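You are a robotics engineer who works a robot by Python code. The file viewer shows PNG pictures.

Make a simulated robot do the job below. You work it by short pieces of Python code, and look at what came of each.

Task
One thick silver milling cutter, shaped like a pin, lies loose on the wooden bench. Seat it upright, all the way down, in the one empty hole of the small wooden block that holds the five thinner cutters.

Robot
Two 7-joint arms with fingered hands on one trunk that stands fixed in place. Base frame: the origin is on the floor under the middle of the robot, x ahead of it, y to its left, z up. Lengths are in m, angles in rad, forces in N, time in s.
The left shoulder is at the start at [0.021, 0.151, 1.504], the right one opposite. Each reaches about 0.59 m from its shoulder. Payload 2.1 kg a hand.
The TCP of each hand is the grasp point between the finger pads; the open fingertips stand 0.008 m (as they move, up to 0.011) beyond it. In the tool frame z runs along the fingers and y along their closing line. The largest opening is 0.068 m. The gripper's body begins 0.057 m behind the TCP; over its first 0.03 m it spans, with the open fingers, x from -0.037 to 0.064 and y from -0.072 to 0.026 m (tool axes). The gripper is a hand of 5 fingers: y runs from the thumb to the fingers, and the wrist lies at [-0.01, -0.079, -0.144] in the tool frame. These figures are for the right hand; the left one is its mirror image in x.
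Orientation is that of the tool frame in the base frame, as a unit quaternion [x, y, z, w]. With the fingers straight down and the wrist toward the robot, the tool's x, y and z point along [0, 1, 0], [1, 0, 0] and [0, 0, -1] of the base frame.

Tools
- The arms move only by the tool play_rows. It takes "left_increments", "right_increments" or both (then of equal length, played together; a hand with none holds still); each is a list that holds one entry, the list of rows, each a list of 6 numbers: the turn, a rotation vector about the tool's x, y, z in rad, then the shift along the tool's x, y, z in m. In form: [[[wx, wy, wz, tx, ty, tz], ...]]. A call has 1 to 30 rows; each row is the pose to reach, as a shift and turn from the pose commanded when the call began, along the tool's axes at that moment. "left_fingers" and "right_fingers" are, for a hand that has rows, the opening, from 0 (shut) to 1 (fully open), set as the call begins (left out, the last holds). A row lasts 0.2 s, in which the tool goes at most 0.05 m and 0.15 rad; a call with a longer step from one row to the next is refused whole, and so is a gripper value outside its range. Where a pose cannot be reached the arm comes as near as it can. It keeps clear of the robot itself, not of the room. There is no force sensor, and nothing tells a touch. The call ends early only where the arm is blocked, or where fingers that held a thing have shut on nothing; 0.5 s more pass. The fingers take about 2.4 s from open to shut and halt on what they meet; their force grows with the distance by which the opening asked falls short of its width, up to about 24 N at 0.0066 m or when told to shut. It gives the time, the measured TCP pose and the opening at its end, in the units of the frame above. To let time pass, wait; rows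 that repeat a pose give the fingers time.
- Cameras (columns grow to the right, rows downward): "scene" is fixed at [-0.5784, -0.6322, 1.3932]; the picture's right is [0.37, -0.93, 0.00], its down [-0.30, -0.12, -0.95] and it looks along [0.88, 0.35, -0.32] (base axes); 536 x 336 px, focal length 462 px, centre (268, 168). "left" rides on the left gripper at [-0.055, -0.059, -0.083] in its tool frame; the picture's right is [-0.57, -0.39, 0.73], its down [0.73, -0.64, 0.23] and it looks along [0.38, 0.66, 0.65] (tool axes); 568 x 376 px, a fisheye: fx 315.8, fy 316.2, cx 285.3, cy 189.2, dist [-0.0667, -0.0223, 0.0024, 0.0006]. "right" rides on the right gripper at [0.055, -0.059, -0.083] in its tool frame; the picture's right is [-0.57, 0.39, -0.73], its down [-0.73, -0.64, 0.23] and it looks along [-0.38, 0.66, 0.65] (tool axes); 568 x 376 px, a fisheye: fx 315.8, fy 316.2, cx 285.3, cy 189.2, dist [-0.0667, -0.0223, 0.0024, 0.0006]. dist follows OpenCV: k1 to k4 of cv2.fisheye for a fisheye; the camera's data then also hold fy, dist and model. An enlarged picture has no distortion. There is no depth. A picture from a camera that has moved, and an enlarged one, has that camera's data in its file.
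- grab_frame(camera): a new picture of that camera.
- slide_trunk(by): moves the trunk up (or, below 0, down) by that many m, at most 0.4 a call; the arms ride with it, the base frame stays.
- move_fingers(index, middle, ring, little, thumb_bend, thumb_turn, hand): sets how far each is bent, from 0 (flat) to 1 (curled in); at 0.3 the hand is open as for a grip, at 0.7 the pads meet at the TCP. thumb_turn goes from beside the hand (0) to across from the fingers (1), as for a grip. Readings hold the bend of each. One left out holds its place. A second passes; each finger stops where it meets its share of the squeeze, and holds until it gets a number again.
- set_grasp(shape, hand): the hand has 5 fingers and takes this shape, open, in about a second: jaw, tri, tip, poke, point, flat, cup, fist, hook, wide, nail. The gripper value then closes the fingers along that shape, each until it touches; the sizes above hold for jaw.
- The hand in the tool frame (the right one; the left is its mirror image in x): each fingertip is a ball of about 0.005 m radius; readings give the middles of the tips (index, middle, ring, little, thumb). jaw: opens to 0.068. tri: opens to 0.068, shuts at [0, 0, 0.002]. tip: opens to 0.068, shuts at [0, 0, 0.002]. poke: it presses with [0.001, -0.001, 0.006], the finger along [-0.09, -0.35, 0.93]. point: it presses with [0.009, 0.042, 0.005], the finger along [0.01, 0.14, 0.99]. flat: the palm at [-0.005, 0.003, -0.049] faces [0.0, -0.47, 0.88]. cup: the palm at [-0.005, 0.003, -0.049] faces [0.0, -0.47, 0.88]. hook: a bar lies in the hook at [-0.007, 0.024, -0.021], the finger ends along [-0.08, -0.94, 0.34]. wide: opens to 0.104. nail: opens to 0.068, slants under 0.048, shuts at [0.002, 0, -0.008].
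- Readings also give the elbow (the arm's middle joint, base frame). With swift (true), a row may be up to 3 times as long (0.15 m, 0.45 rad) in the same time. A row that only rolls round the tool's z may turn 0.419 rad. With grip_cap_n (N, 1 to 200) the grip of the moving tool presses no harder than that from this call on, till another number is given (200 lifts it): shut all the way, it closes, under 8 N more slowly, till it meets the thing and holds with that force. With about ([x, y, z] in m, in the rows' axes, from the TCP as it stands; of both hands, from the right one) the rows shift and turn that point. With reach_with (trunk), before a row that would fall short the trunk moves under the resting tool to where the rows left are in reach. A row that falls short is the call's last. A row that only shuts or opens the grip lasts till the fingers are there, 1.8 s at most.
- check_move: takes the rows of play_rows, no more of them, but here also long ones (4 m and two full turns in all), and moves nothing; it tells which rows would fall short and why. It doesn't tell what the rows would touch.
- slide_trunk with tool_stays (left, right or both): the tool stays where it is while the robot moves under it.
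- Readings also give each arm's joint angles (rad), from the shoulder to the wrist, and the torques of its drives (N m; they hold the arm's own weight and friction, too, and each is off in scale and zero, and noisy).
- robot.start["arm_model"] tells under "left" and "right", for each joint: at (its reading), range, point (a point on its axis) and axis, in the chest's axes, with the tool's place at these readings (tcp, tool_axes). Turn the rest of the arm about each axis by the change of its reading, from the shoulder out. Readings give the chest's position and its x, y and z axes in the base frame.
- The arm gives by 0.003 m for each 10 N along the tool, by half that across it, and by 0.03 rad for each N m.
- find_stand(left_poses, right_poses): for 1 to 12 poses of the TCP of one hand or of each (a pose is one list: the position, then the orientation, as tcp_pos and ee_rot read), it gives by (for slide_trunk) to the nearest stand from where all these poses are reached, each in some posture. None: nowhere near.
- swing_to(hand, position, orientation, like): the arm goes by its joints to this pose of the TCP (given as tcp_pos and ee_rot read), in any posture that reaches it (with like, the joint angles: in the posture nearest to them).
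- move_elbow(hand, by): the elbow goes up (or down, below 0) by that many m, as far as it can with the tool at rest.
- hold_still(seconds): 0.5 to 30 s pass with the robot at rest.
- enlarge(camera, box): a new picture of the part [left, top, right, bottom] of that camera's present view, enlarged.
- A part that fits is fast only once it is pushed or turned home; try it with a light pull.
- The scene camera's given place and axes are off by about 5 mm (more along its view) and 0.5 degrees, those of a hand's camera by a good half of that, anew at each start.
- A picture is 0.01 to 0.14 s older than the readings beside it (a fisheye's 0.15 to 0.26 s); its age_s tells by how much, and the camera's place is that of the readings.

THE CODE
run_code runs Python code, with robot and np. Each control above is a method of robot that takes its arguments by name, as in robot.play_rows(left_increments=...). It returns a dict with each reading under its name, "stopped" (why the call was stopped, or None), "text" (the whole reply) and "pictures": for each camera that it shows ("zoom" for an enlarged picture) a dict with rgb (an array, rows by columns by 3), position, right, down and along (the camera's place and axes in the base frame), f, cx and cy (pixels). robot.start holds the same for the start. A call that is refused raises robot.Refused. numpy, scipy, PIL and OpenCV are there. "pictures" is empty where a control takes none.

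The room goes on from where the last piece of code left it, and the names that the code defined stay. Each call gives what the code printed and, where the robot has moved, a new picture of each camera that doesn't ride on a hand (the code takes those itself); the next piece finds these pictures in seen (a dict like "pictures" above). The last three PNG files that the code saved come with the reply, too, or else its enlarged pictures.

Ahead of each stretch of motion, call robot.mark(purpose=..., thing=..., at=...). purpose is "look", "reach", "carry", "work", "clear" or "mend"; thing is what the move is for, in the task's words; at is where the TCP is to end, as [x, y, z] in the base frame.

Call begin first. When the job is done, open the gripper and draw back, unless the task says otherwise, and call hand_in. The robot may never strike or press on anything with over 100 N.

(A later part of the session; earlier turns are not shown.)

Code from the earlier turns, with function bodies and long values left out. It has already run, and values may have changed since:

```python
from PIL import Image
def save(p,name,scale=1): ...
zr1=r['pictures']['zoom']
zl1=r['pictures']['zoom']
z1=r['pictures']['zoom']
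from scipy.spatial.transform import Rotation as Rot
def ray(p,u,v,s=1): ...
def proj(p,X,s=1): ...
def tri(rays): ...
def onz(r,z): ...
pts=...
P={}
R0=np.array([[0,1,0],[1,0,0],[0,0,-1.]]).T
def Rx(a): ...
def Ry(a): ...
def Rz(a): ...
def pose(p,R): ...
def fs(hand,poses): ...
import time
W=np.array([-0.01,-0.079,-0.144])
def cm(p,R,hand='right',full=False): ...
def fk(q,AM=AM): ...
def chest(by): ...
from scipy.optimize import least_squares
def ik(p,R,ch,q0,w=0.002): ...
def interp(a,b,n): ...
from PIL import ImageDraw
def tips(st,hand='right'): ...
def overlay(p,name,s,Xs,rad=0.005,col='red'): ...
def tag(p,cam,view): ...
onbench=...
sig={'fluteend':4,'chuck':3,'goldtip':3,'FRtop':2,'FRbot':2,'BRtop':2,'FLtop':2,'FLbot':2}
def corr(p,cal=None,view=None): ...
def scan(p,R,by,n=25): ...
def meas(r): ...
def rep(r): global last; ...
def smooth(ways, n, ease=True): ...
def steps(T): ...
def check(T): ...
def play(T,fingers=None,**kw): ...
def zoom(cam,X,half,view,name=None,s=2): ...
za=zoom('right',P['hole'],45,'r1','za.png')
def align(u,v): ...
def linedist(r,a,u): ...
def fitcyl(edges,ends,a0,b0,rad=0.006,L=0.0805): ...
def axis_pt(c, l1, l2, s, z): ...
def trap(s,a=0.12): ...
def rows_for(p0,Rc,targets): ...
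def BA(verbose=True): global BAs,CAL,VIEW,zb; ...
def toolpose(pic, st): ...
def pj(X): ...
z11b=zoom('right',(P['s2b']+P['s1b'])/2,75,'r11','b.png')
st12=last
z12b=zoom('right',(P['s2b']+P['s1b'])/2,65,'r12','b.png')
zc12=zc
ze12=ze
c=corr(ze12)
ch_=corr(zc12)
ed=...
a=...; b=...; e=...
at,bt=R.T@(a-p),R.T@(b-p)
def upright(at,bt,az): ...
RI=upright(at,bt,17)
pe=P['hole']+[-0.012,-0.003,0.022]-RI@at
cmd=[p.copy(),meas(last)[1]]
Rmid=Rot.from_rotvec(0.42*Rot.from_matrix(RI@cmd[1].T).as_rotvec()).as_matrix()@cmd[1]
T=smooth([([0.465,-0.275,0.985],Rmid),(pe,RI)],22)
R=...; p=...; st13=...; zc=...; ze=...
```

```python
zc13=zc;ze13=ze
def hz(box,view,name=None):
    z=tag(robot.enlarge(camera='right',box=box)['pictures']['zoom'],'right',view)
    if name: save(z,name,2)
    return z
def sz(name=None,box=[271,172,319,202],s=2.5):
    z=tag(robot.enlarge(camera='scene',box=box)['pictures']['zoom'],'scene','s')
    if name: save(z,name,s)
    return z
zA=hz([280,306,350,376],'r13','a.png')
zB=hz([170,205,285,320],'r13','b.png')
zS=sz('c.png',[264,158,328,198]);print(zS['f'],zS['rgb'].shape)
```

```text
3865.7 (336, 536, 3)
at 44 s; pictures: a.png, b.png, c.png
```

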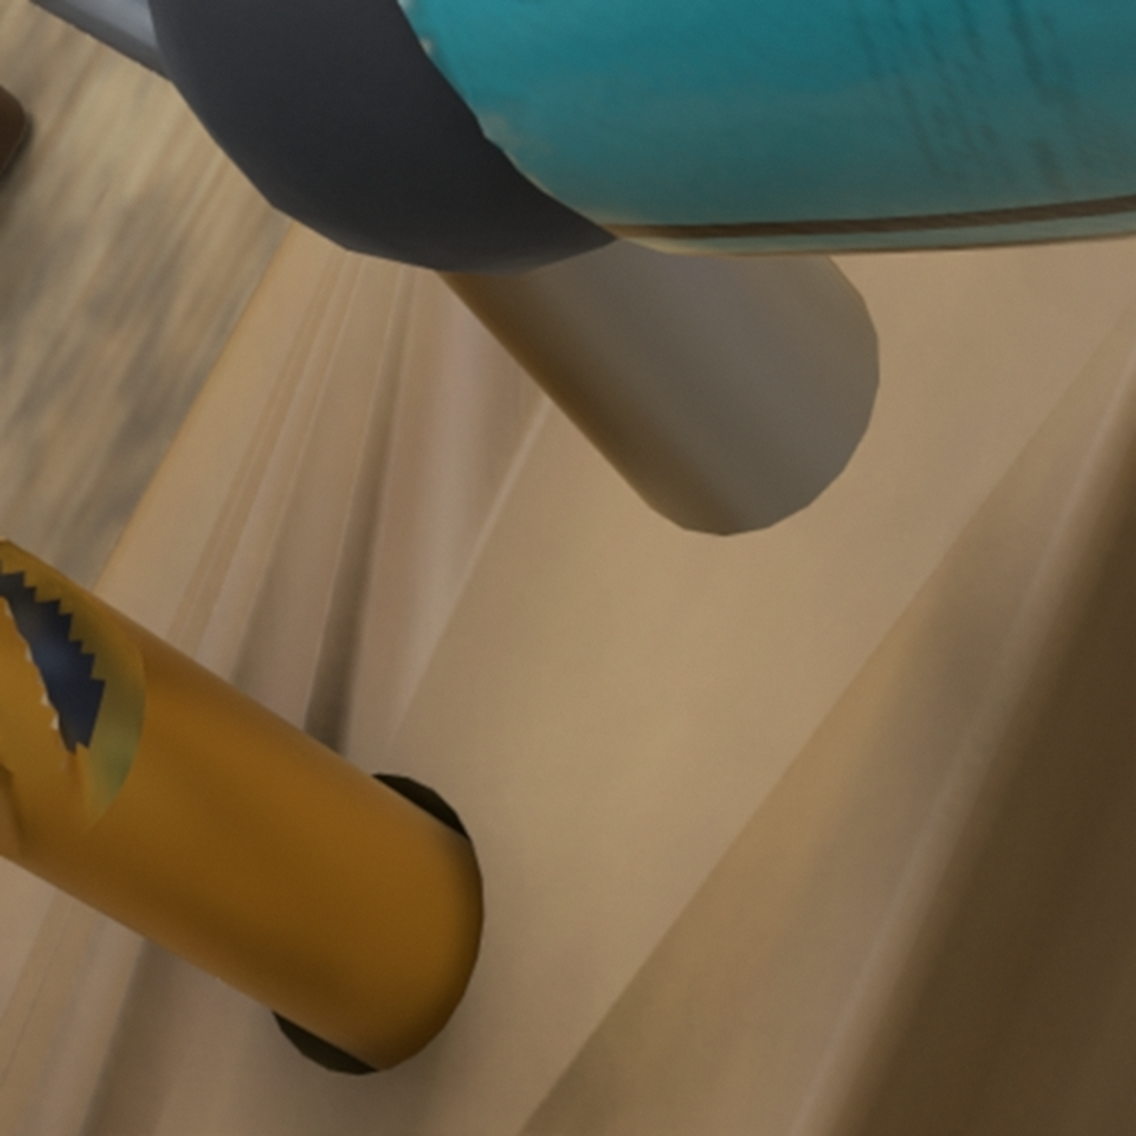

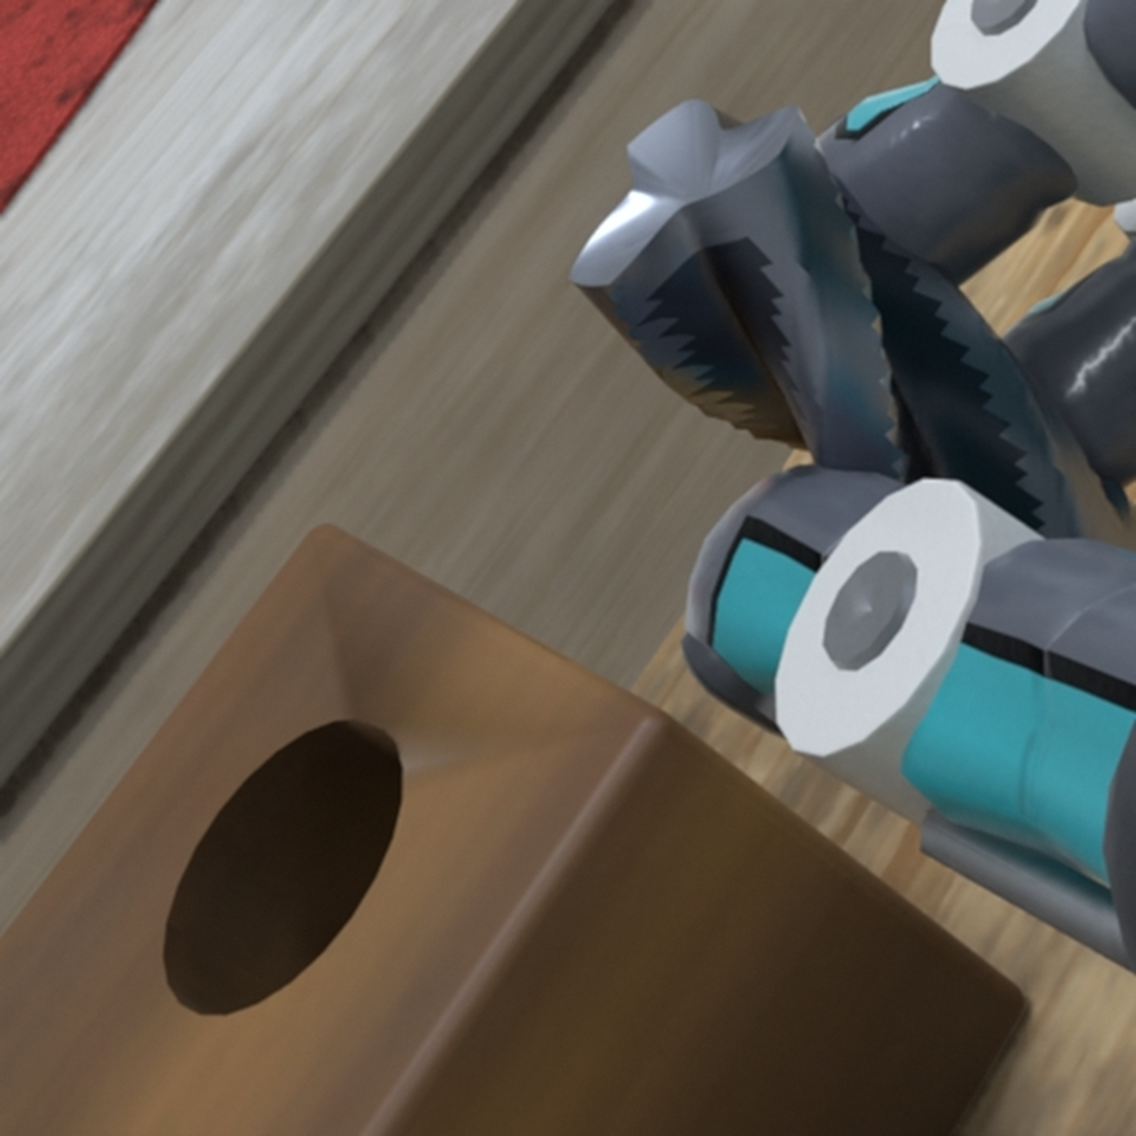

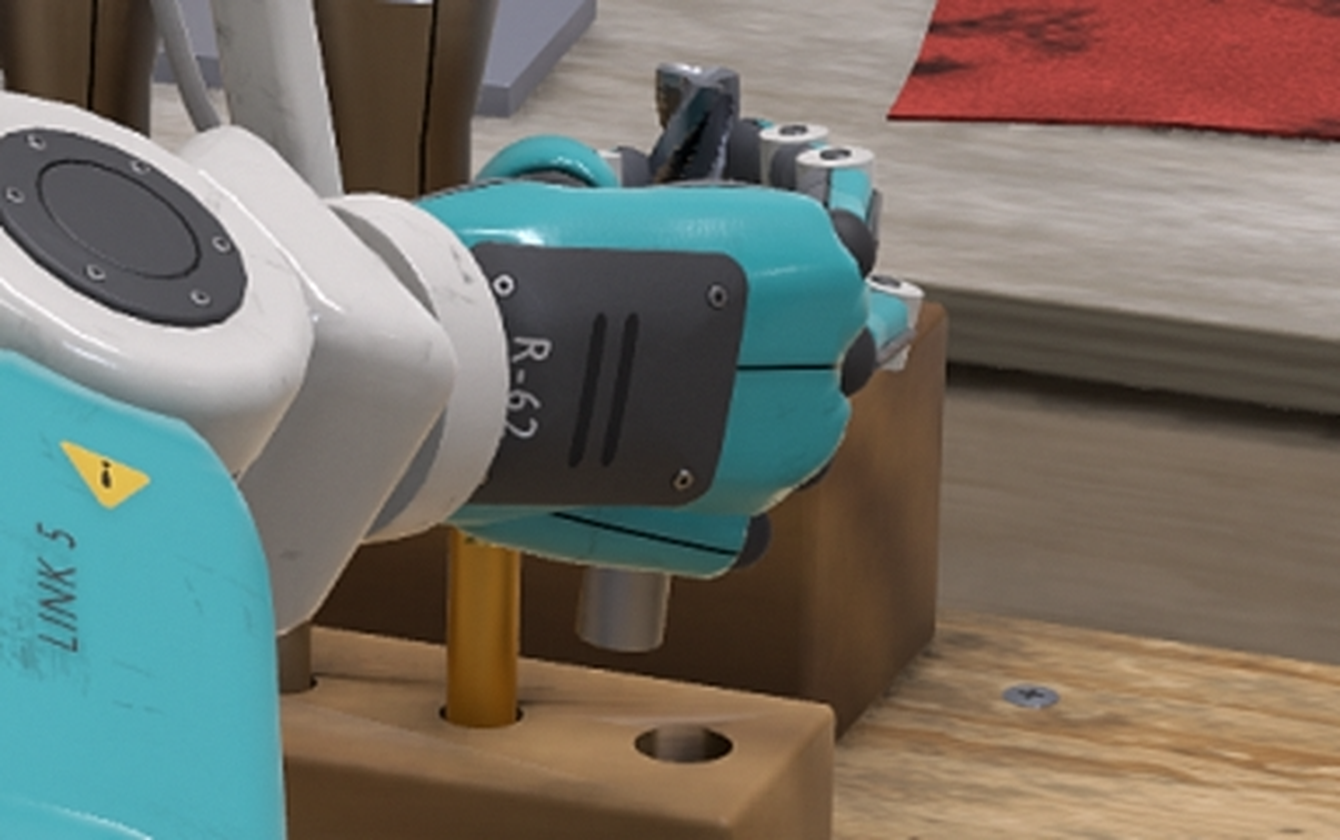

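```python
from scipy.ndimage import map_coordinates,gaussian_filter
def snap(pic,uv,nrm,rng_=3.0):
    if '_g' not in pic: pic['_g']=np.stack([gaussian_filter(pic['rgb'][...,i].astype(float),0.8) for i in range(3)])
    out=[];ts=np.arange(-rng_,rng_+0.01,0.1)
    for q,n in zip(uv,nrm):
        n=n/np.linalg.norm(n);tg=np.array([-n[1],n[0]]);prof=0
        for k in (-1,0,1):
            xy=q+ts[:,None]*n+k*tg-0.5
            prof=prof+np.stack([map_coordinates(g,[xy[:,1],xy[:,0]],order=3,mode='nearest',prefilter=False) for g in pic['_g']])
        g=np.linalg.norm(np.gradient(prof,axis=1),axis=0)
        out.append(q+ts[np.argmax(g)]*n)
    return np.array(out)
def fitcirc(pic,uv,z):
    c=corr(pic);X=np.array([onz(ray(c,u,v),z)[:2] for u,v in uv])
    s=least_squares(lambda x:(np.linalg.norm(X-x[:2],axis=1)-x[2])*1e3,np.r_[X.mean(0),0.006],loss='soft_l1',f_scale=0.1)
    return np.r_[s.x[:2],z],s.x[2],np.sqrt(np.mean(s.fun**2))
def rimpts(pic,C,rad,u=(0,0,1),span=180,n=24):
    c=corr(pic);u=np.array(u,float);e1=c['position']-C;e1-=u*(e1@u);e1/=np.linalg.norm(e1);e2=np.cross(u,e1)
    f=lambda t:proj(c,C+rad*(np.cos(t)*e1+np.sin(t)*e2))
    ts=np.radians(np.linspace(-span,span,n));uv=np.array([f(t) for t in ts]);d=np.array([f(t+0.01)-f(t-0.01) for t in ts])
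    return uv,np.c_[-d[:,1],d[:,0]]
def findhole(pic,C,rad,span=180,r0=3):
    for r_ in (r0,3,2):
        uv=snap(pic,*rimpts(pic,C,rad,span=span,n=36),r_);C,rad,e=fitcirc(pic,uv,C[2])
    return C,rad,e,proj(corr(pic),C)
zt=P['hole'][2]
for nm,pic in (('zS',zS),('z1',z1),('zr1',zr1),('zl1',zl1),('za',za)):
    print(nm,'hole',findhole(pic,P['hole'],0.0068))
C,rad,e=fitcirc(zA,np.array([(375,773),(405,777),(440,793),(468,835),(483,895),(478,955),(455,1010),(420,1050),(385,1069),(355,1075),(320,1066),(290,1042),(273,1013)])/2,zt)
f5=findhole(zA,C,rad,span=118);print('h5',C,rad,e,f5,P['h5'])
C,rad,e=fitcirc(zB,np.array([(345,720),(390,740),(402,785),(385,860),(340,935),(280,993),(220,1014),(180,995),(164,945),(180,880),(225,803),(285,745)])/2,P['bighole'][2])
fb=findhole(zB,C,rad);print('big',fb,P['bighole'])
pts['h5'].append((zA,*f5[3],1));pts['bighole'].append((zB,*fb[3],1));pts['goldtip'].append((zc13,352,779,2));pts['FRbot'].append((zc13,1024,768,2))
pts['hole'].append((zS,*findhole(zS,P['hole'],0.0068)[3],1));pts['h5'].append((zS,481.5,713,2.5));sig['h5']=1
for k in ('hole','h5','h3','h1'): onbench[k]=0.034
BA()
```

```text
zS hole (array([ 0.6115, -0.2357,  0.8933]), np.float64(0.006896173055803773), np.float64(0.4991682891077834), array([273.5729, 297.511 ]))
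z1 hole (array([ 0.6113, -0.2357,  0.8933]), np.float64(0.006821091077702866), np.float64(0.5082735793155937), array([388.8068, 212.0187]))
zr1 hole (array([ 0.6114, -0.2356,  0.8933]), np.float64(0.006740485637820825), np.float64(0.40051114089442263), array([386.1389, 454.7517]))
zl1 hole (array([ 0.6112, -0.2352,  0.8933]), np.float64(0.006816305907083922), np.float64(0.40630694691706476), array([348.7456, 173.5171]))
za hole (array([ 0.6115, -0.2353,  0.8933]), np.float64(0.006863501644968154), np.float64(0.28308824699699764), array([244.0742, 306.5878]))
h5 [ 0.6133 -0.2041  0.8933] 0.005987783157941185 0.030953019728964755 (array([ 0.6132, -0.2041,  0.8933]), np.float64(0.005966615594859029), np.float64(0.01784090488890537), array([184.6905, 460.4141])) [ 0.612  -0.2053  0.893 ]
big (array([ 0.7201, -0.2029,  0.9139]), np.float64(0.013238941946142153), np.float64(0.062230216177722585), array([141.2042, 431.1128])) [ 0.7173 -0.2047  0.9139]
hole [ 0.6117 -0.2352  0.8936] [ 0.2  0.3  0.1 -0.2 -0.1  0.   0.1  0.2 -0.3 -0. ]
bighole [ 0.7173 -0.2043  0.9144] [-0.1 -0.3  0.2 -0.2 -0.1  0.4  0.2 -0.1]
screw [ 0.7324 -0.2504  0.8594] [-0.3  0.   0.3  0.2 -0.1 -0.1]
FRtop [ 0.5893 -0.2498  0.8923] [ 0.6 -0.3  0.1  1.2  0.1  0.2 -0.3 -0.8]
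FRbot [ 0.5887 -0.2497  0.8601] [-0.1  0.8 -0.9  0.   0.4 -0.2  0.  -0.8  0.  -0.7]
BRtop [ 0.6347 -0.2495  0.8927] [-0.7  0.2  0.6  1.7 -1.1  0.2]
FLtop [ 0.5885 -0.0708  0.8925] [-0.2  0.1 -1.   0.6 -1.1 -1.1]
FLbot [ 0.5899 -0.0701  0.8601] [-0.1 -0.2 -0.6 -0.1  0.4  0.3  0.6  0.1]
goldtip [ 0.6115 -0.2052  0.9439] [-0.5 -0.4 -0.7 -1.   1.1  0.4 -0.  -0.7]
shankend [ 0.4258 -0.4304  0.8652] [ 0.6 -0.8 -0.1  0.   0.   0.2 -0.2 -0.3]
fluteend [ 0.4254 -0.5114  0.8657] [ 0.5  2.6 -0.2 -1. ]
speck [ 0.5436 -0.5338  0.8599] [ 3.8 -0.2 -4.3 -1.2]
speck2 [ 0.4409 -0.5343  0.8594] [-0.  -0.1  0.   0. ]
dot [ 0.3964 -0.4565  0.8594] [-0.7  0.4  0.3  0.2 -0.1 -0.1  0.2  0. ]
chuck [ 0.5132 -0.4702  0.8871] [-0.3  0.3  0.3 -0. ]
screw2 [ 0.3909 -0.2499  0.8598] [ 0.7 -0.2  0.1  0.5  0.  -0.  -0.1 -0.  -0.1 -0.   0.2 -0.2]
knot [ 0.4446 -0.4434  0.8596] [ 0.1 -0.2 -0.1 -0.5  0.   0.8]
s1a [ 0.4509 -0.2216  0.8614] [ 0.   0.2 -0.1 -0.3  0.1 -0.2  0.   0.1 -0.   0.2 -0.2 -0.1]
s1b [ 0.4954 -0.2263  0.8615] [-0.  -0.2  0.3 -0.3  0.1  0.5  0.5  0.5  0.1 -0.  -0.2 -0.2  0.1 -0.1]
s2a [ 0.459  -0.2631  0.8614] [-0.2 -0.1  0.1 -0.2  0.2 -0.3  0.1 -0.  -0.2  0.1 -0.   0.2 -0.3  0.3]
s2b [ 0.5033 -0.257   0.8615] [ 0.3  0.   0.2  0.2 -0.4  0.3 -0.1  0.1  0.2 -0.2  0.2  0.1 -0.2  0.3]
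h5 [ 0.612  -0.2052  0.8934] [-0.  -0.5  0.1 -0.2  0.2 -0.3 -0.1  0.3 -0.1  0.1  0.1  0.1]
h3 [ 0.6121 -0.1449  0.8936] [-0.1 -0.2  0.2 -0.3  0.2 -0.1 -0.6  0.4]
h1 [ 0.6121 -0.0848  0.8937] [ 0.2 -0.   0.1 -0.5  0.2 -0.  -0.6  0.5]
cal {'scene': array([-0.0047, -0.0021, -0.0037, -0.0009, -0.0071, -0.0095]), 'right': array([ 0.0008, -0.0018, -0.0026, -0.001 ,  0.0034,  0.0038]), 'left': array([ 0.0027, -0.0006,  0.0011, -0.001 ,  0.0012,  0.0004])} 
sd {'scene': array([0.0018, 0.0013, 0.0015, 0.0011, 0.0016, 0.0011]), 'right': array([0.0005, 0.0004, 0.0005, 0.0015, 0.0017, 0.0017]), 'left': array([0.001 , 0.001 , 0.0014, 0.0026, 0.0027, 0.0025])} 
views {'l0': array([ 0.0004, -0.0001,  0.    , -0.0002,  0.0002,  0.0001]), 'r0': array([-0.0003,  0.0009, -0.0006,  0.0007, -0.0006,  0.0014]), 'r1': array([ 0.0006, -0.0003,  0.0004, -0.0002,  0.0011,  0.0005]), 'r11': array([-0.0004, -0.0005, -0.001 , -0.0013, -0.0001,  0.0013]), 'r12': array([-0.0008, -0.0001,  0.0016,  0.0002,  0.0005,  0.0009]), 'r13': array([ 0.0006, -0.0001,  0.0003,  0.0004,  0.0017, -0.0001]), 'r2': array([-0.0006, -0.0004, -0.0002, -0.0022, -0.001 ,  0.0001]), 'r3': array([ 0.0004, -0.0012,  0.0003,  0.0008,  0.0002, -0.0004]), 'r6': array([-0.0008, -0.0003, -0.0001,  0.0003, -0.0008, -0.    ]), 'r8': array([ 0.0018,  0.0003, -0.0011,  0.0018, -0.0005, -0.0025]), 'r9': array([-0.0002,  0.0015,  0.0003, -0.0005,  0.    , -0.0006])} 
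zb 0.8595313545924548 +- 0.000579015283625831 cost 50.77426918407495 n 212 sd hole [0.0007 0.0005 0.0006]
at 44 s; pictures: none, as the robot has not moved
```

```python
RAD=0.00597
def rimres(r,C,u):
    o,d=r;X=o+d*((C-o)@u)/(d@u);v=X-C;n=v/np.linalg.norm(v)
    t=np.cross(u,n);m=np.cross(t,d);m/=np.linalg.norm(m)
    return (np.linalg.norm(v)-RAD)*abs(n@m)
def fitheld(rims,edges,tops,a0,b0,L=0.0803):
    def f(x):
        a=x[:3];b=x[3:];u=(b-a)/np.linalg.norm(b-a)
        res=[rimres(r,a,u) for r in rims]+[abs(linedist(r,a,u))-RAD for r in edges]
        for r in tops: res+=list(0.7*np.cross(b-r[0],r[1]))
        res.append(0.3*(np.linalg.norm(b-a)-L))
        return np.array(res)*1e3
    s=least_squares(f,np.r_[a0,b0],x_scale=0.001)
    print('res',np.round(s.fun,2))
    return s.x[:3],s.x[3:]
cA,cB,cS=corr(zA),corr(zB),corr(zS)
p,R=toolpose(zA,st13)
rims=[ray(cA,x,y,2) for x,y in [(652,510),(685,528),(725,535),(770,528),(810,503),(846,467),(868,422),(879,378),(877,335),(862,295)]]+[ray(cS,x,y,2.5) for x,y in [(590,644),(620,651),(648,650)]]
edges=[ray(cA,x,y,2) for x,y in [(440,272),(640,497),(832,258)]]+[ray(cS,x,y,2.5) for x,y in [(584,570),(577,625),(671,578),(664,635)]]+[ray(corr(zc13),553,402,2)]
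tops=[ray(cB,690,185,2),ray(cS,699,73,2.5)]
a,b=fitheld(rims,edges,tops,p+R@at,p+R@bt)
def report(a,b,p,R):
    u=(b-a)/np.linalg.norm(b-a)
    print('bottom-hole mm',(a-P['hole'])*1e3,'tilt deg',np.degrees(u[:2]),'L',np.linalg.norm(b-a),'axis at block top mm',(a+u*(P['hole'][2]-a[2])/u[2]-P['hole'])*1e3)
    print('in hand',R.T@(a-p),R.T@(b-p),'tcp',p)
report(a,b,p,R);at,bt=R.T@(a-p),R.T@(b-p)
def drawcyl(pic,name,s,a,b,holes=True):
    c=corr(pic);im=Image.fromarray(pic['rgb']);im=im.resize((int(im.width*s),int(im.height*s)),Image.BICUBIC);dr=ImageDraw.Draw(im)
    u=(b-a)/np.linalg.norm(b-a)
    for C,rad,ax,col in [(a,RAD,u,'lime'),(b,RAD,u,'lime')]+([(P['hole'],0.00697,(0,0,1),'red'),(P['h5'],0.00597,(0,0,1),'red')] if holes else []):
        for q in rimpts(pic,C,rad,ax,n=49)[0]*s: dr.ellipse([q[0]-1,q[1]-1,q[0]+1,q[1]+1],fill=col)
    im.save(name)
drawcyl(zA,'a.png',2,a,b);drawcyl(zB,'b.png',2,a,b);drawcyl(zS,'c.png',2.5,a,b)
```

```text
res [ 0.4   0.39  0.4   0.43  0.31  0.29  0.16  0.13  0.04 -0.06 -0.4  -0.34 -0.27  0.1   0.35 -0.15 -0.5  -0.68  0.49  0.74 -0.13 -0.06  0.2  -0.18  0.12 -0.25
  0.11  0.26]
bottom-hole mm [-18.9426   4.1047  22.0378] tilt deg [ 3.9696 -5.8291] L 0.0811800906306632 axis at block top mm [-20.4811   6.3639   0.    ]
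in hand [-0.0639  0.0021  0.0086] [0.0171 0.0003 0.0029] tcp [ 0.5931 -0.2382  0.9797]
at 44 s; pictures: a.png, b.png, c.png
```

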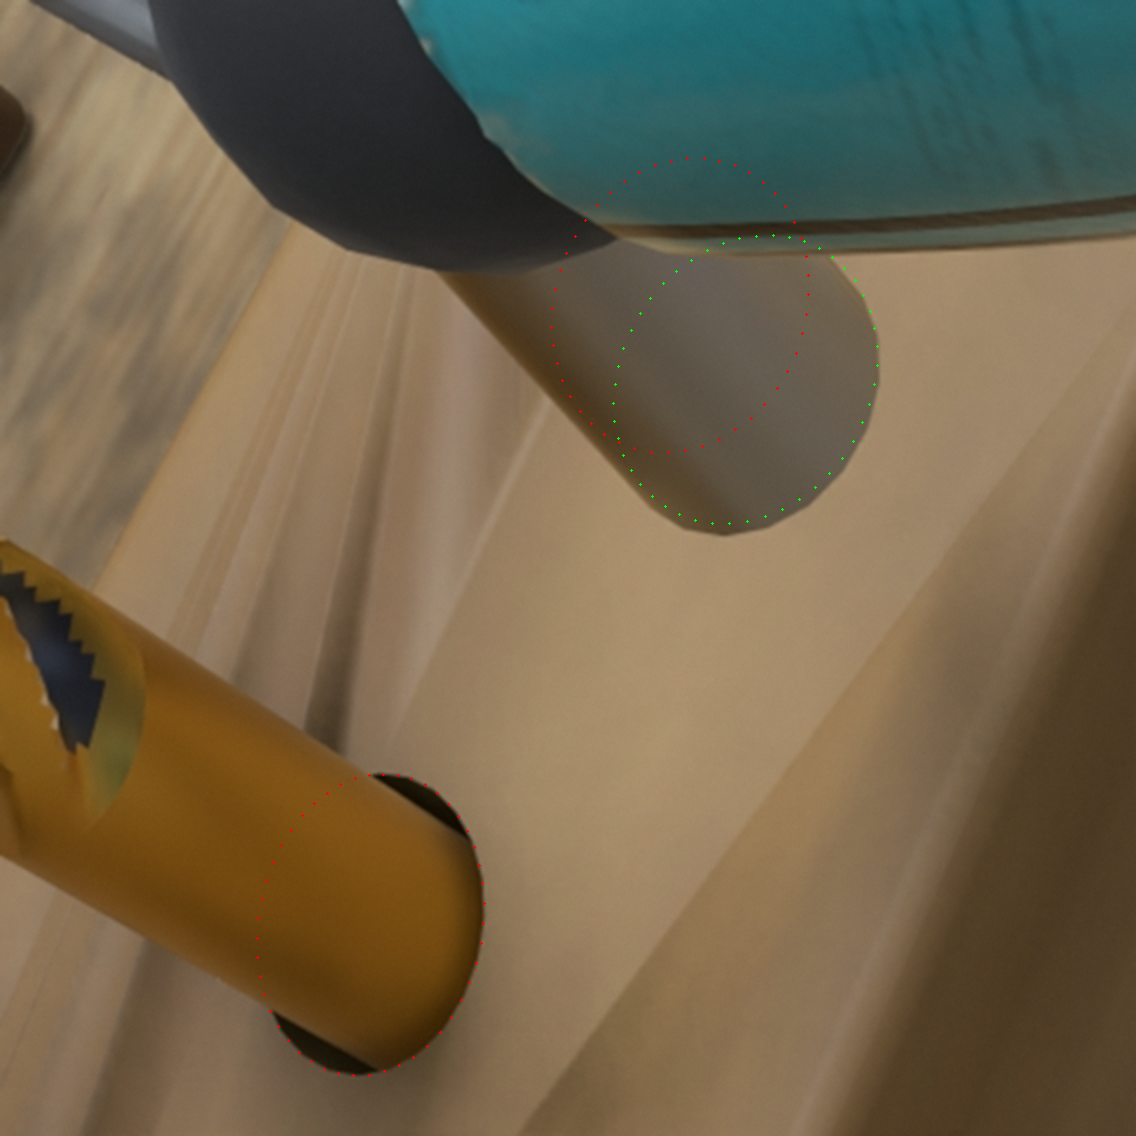

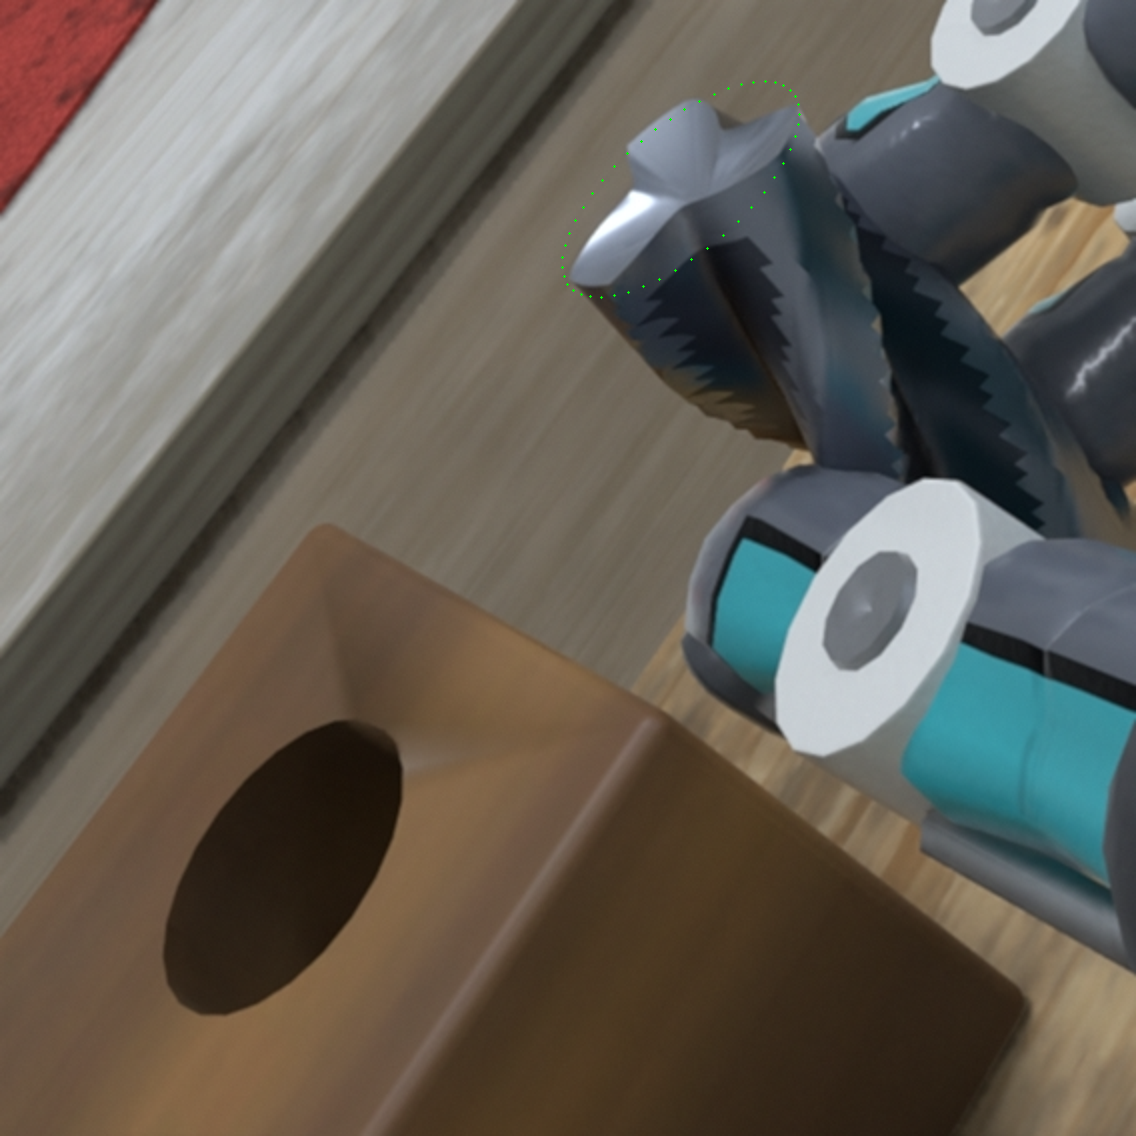

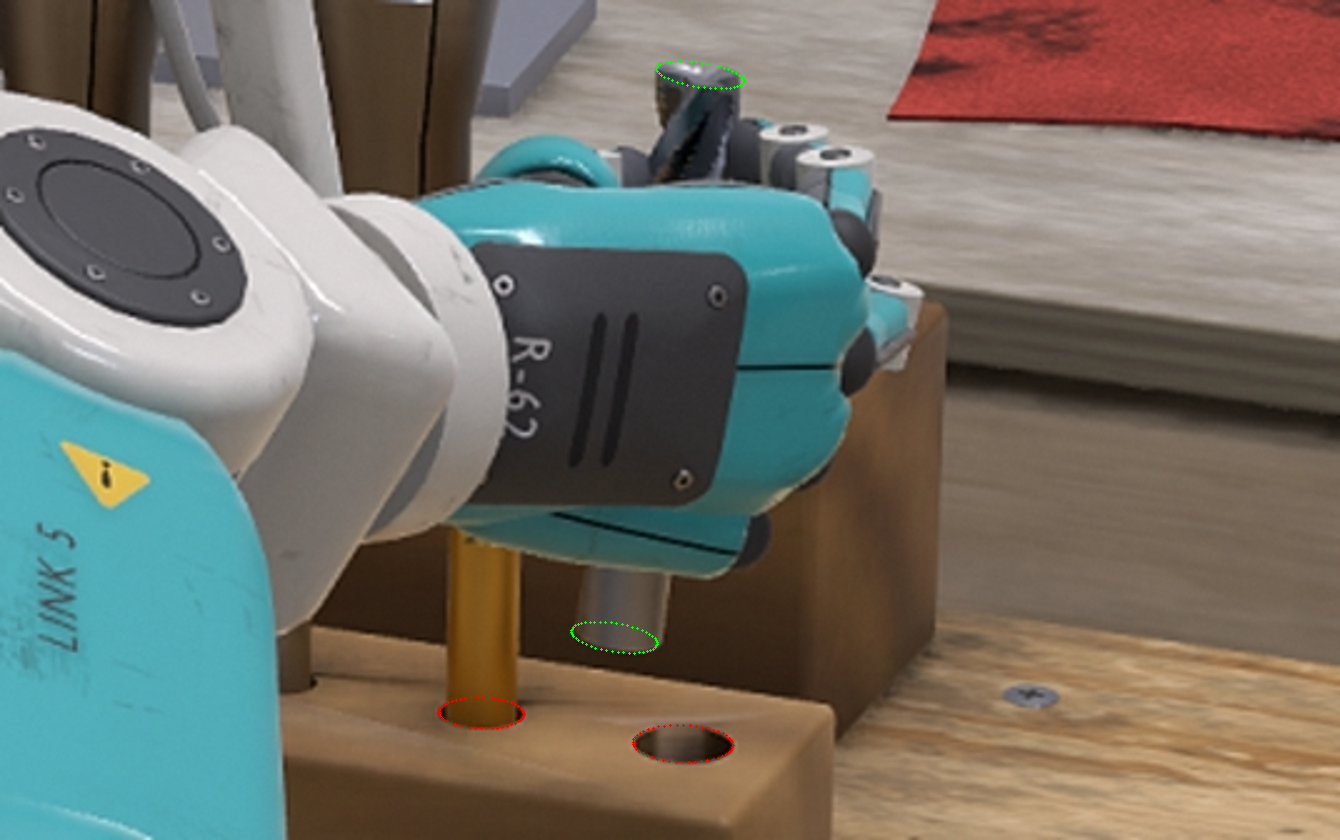

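```python
time.sleep(1.5)
zA2=hz([280,306,350,376],'r13');zS2=sz(None,[264,158,328,198])
print(zA['position'],zA2['position'],zc13['position'],zA2['age_s'],zA['age_s'],zS2['age_s'])
drawcyl(zA2,'a.png',2,a,b);drawcyl(zS2,'c.png',2.5,a,b);drawcyl(zc13,'b.png',2,a,b)
```

```text
[ 0.5073 -0.2136  1.0523] [ 0.5073 -0.2136  1.0523] [ 0.5073 -0.2136  1.0523] 0.236 0.236 0.102
at 44 s; pictures: a.png, c.png, b.png
```

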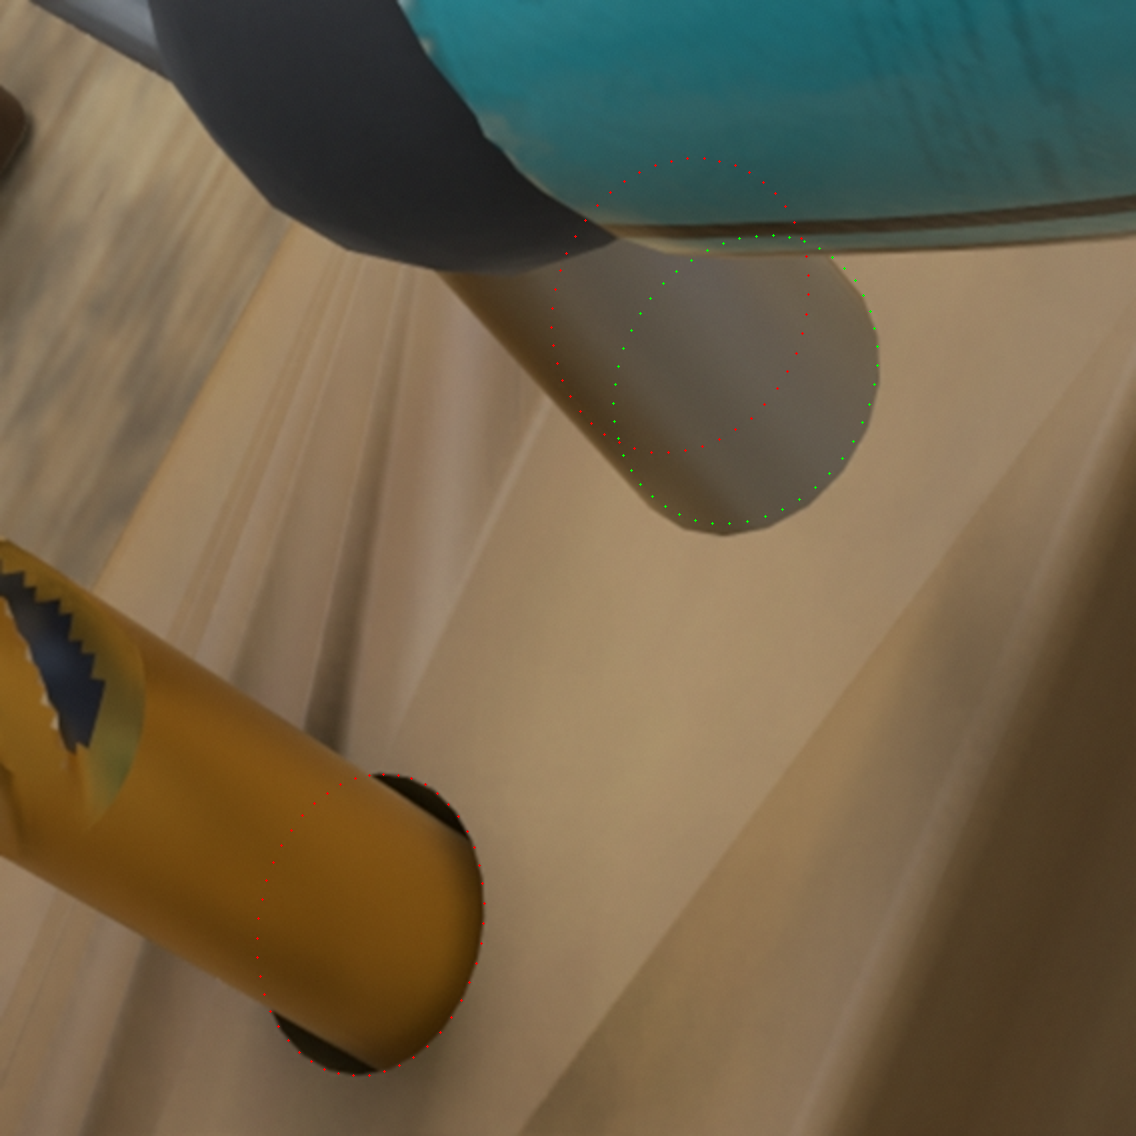

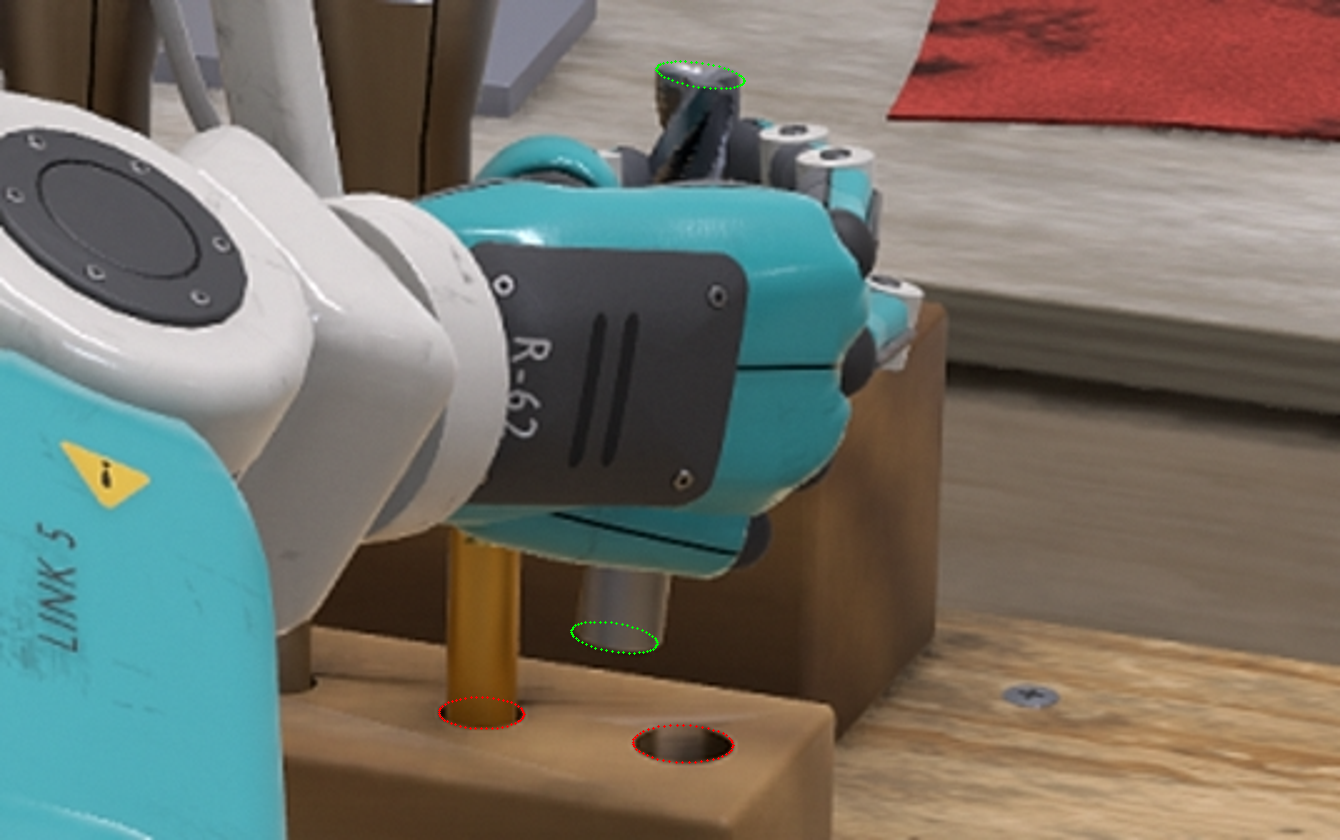

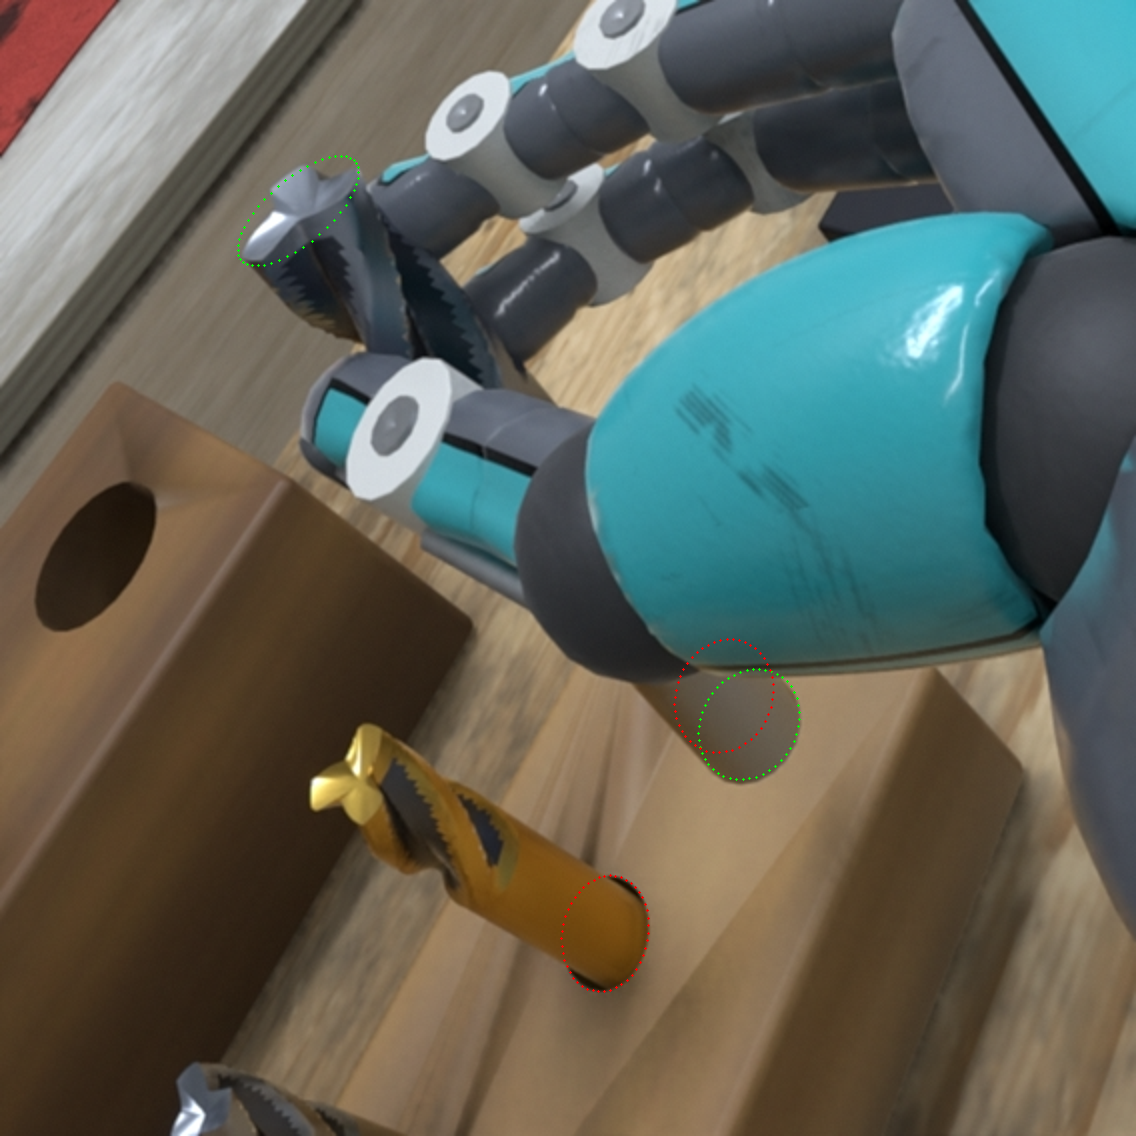

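```python
cmd=[p.copy(),R.copy()]
RI=align(b-a,[0,0,1])@R
pe=P['hole']+[0,0,0.0065]-RI@at
T=smooth([(pe+[0,0,0.012],RI),(pe,RI)],8)
def look(view):
    global zA,zB,zS
    zA=hz([280,306,350,376],view);zB=hz([170,205,285,320],view);zS=sz(None,[264,158,328,198])
if check(T):
    r=play(T)
    look('r14p');zAp,zSp=zA,zS
    r=robot.hold_still(seconds=0.5);rep(r);st14=last
    look('r14');p,R=meas(last);a,b=p+R@at,p+R@bt
    drawcyl(zA,'a.png',2,a,b);drawcyl(zB,'b.png',2,a,b);drawcyl(zS,'c.png',2.5,a,b)
```

```text
(np.float64(0.0037040610346110677), 0.027346364269042443)
every row is in reach
right fingertips at the last pose, as now bent (base frame): [[0.615, -0.243, 0.972], [0.615, -0.244, 0.957], [0.568, -0.247, 0.951], [0.564, -0.247, 0.944], [0.61, -0.228, 0.964]]
stopped None t 45.8 tcp [ 0.6103 -0.2358  0.9654] err [ 0.0027 -0.0001  0.001 ] roterr [ 0.0017 -0.0052  0.0069] w 0.0059
 q [1.321, 0.457, -0.792, 0.92, -0.258, -0.654, 2.677] elbow [0.2477, -0.2294, 0.9373] chest [0.0372, -0.0013, 1.0043] [0.1445, -0.0013, 0.9895] left [0.2484, -0.0473, 0.6636]
 tips [[0.0067, 0.0041, 0.0019], [-0.005, 0.0082, 0.0021], [-0.0164, -0.0036, -0.0428], [-0.024, -0.0034, -0.0457], [-0.0062, -0.0082, 0.001]] bend [0.71, 0.65, 1.0, 1.0, 0.65, 1.0] tau [7.71, 0.37, 1.42, 1.6, -0.19, 0.16, -0.01]
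stopped None t 46.3 tcp [ 0.6103 -0.2358  0.9655] err [ 0.0027 -0.0001  0.0011] roterr [ 0.0017 -0.0052  0.0069] w 0.006
 q [1.321, 0.457, -0.792, 0.92, -0.258, -0.654, 2.677] elbow [0.2477, -0.2294, 0.9373] chest [0.0372, -0.0013, 1.0043] [0.1445, -0.0013, 0.9895] left [0.2484, -0.0472, 0.6636]
 tips [[0.0061, 0.0069, 0.002], [-0.0065, 0.0086, 0.0028], [-0.0164, -0.0036, -0.0428], [-0.024, -0.0034, -0.0457], [-0.005, -0.0085, 0.0005]] bend [0.7, 0.64, 1.0, 1.0, 0.65, 1.0] tau [7.43, 0.74, 1.49, 1.57, -0.22, 0.18, 0.0]
at 46 s; pictures: scene, a.png, b.png, c.png
```

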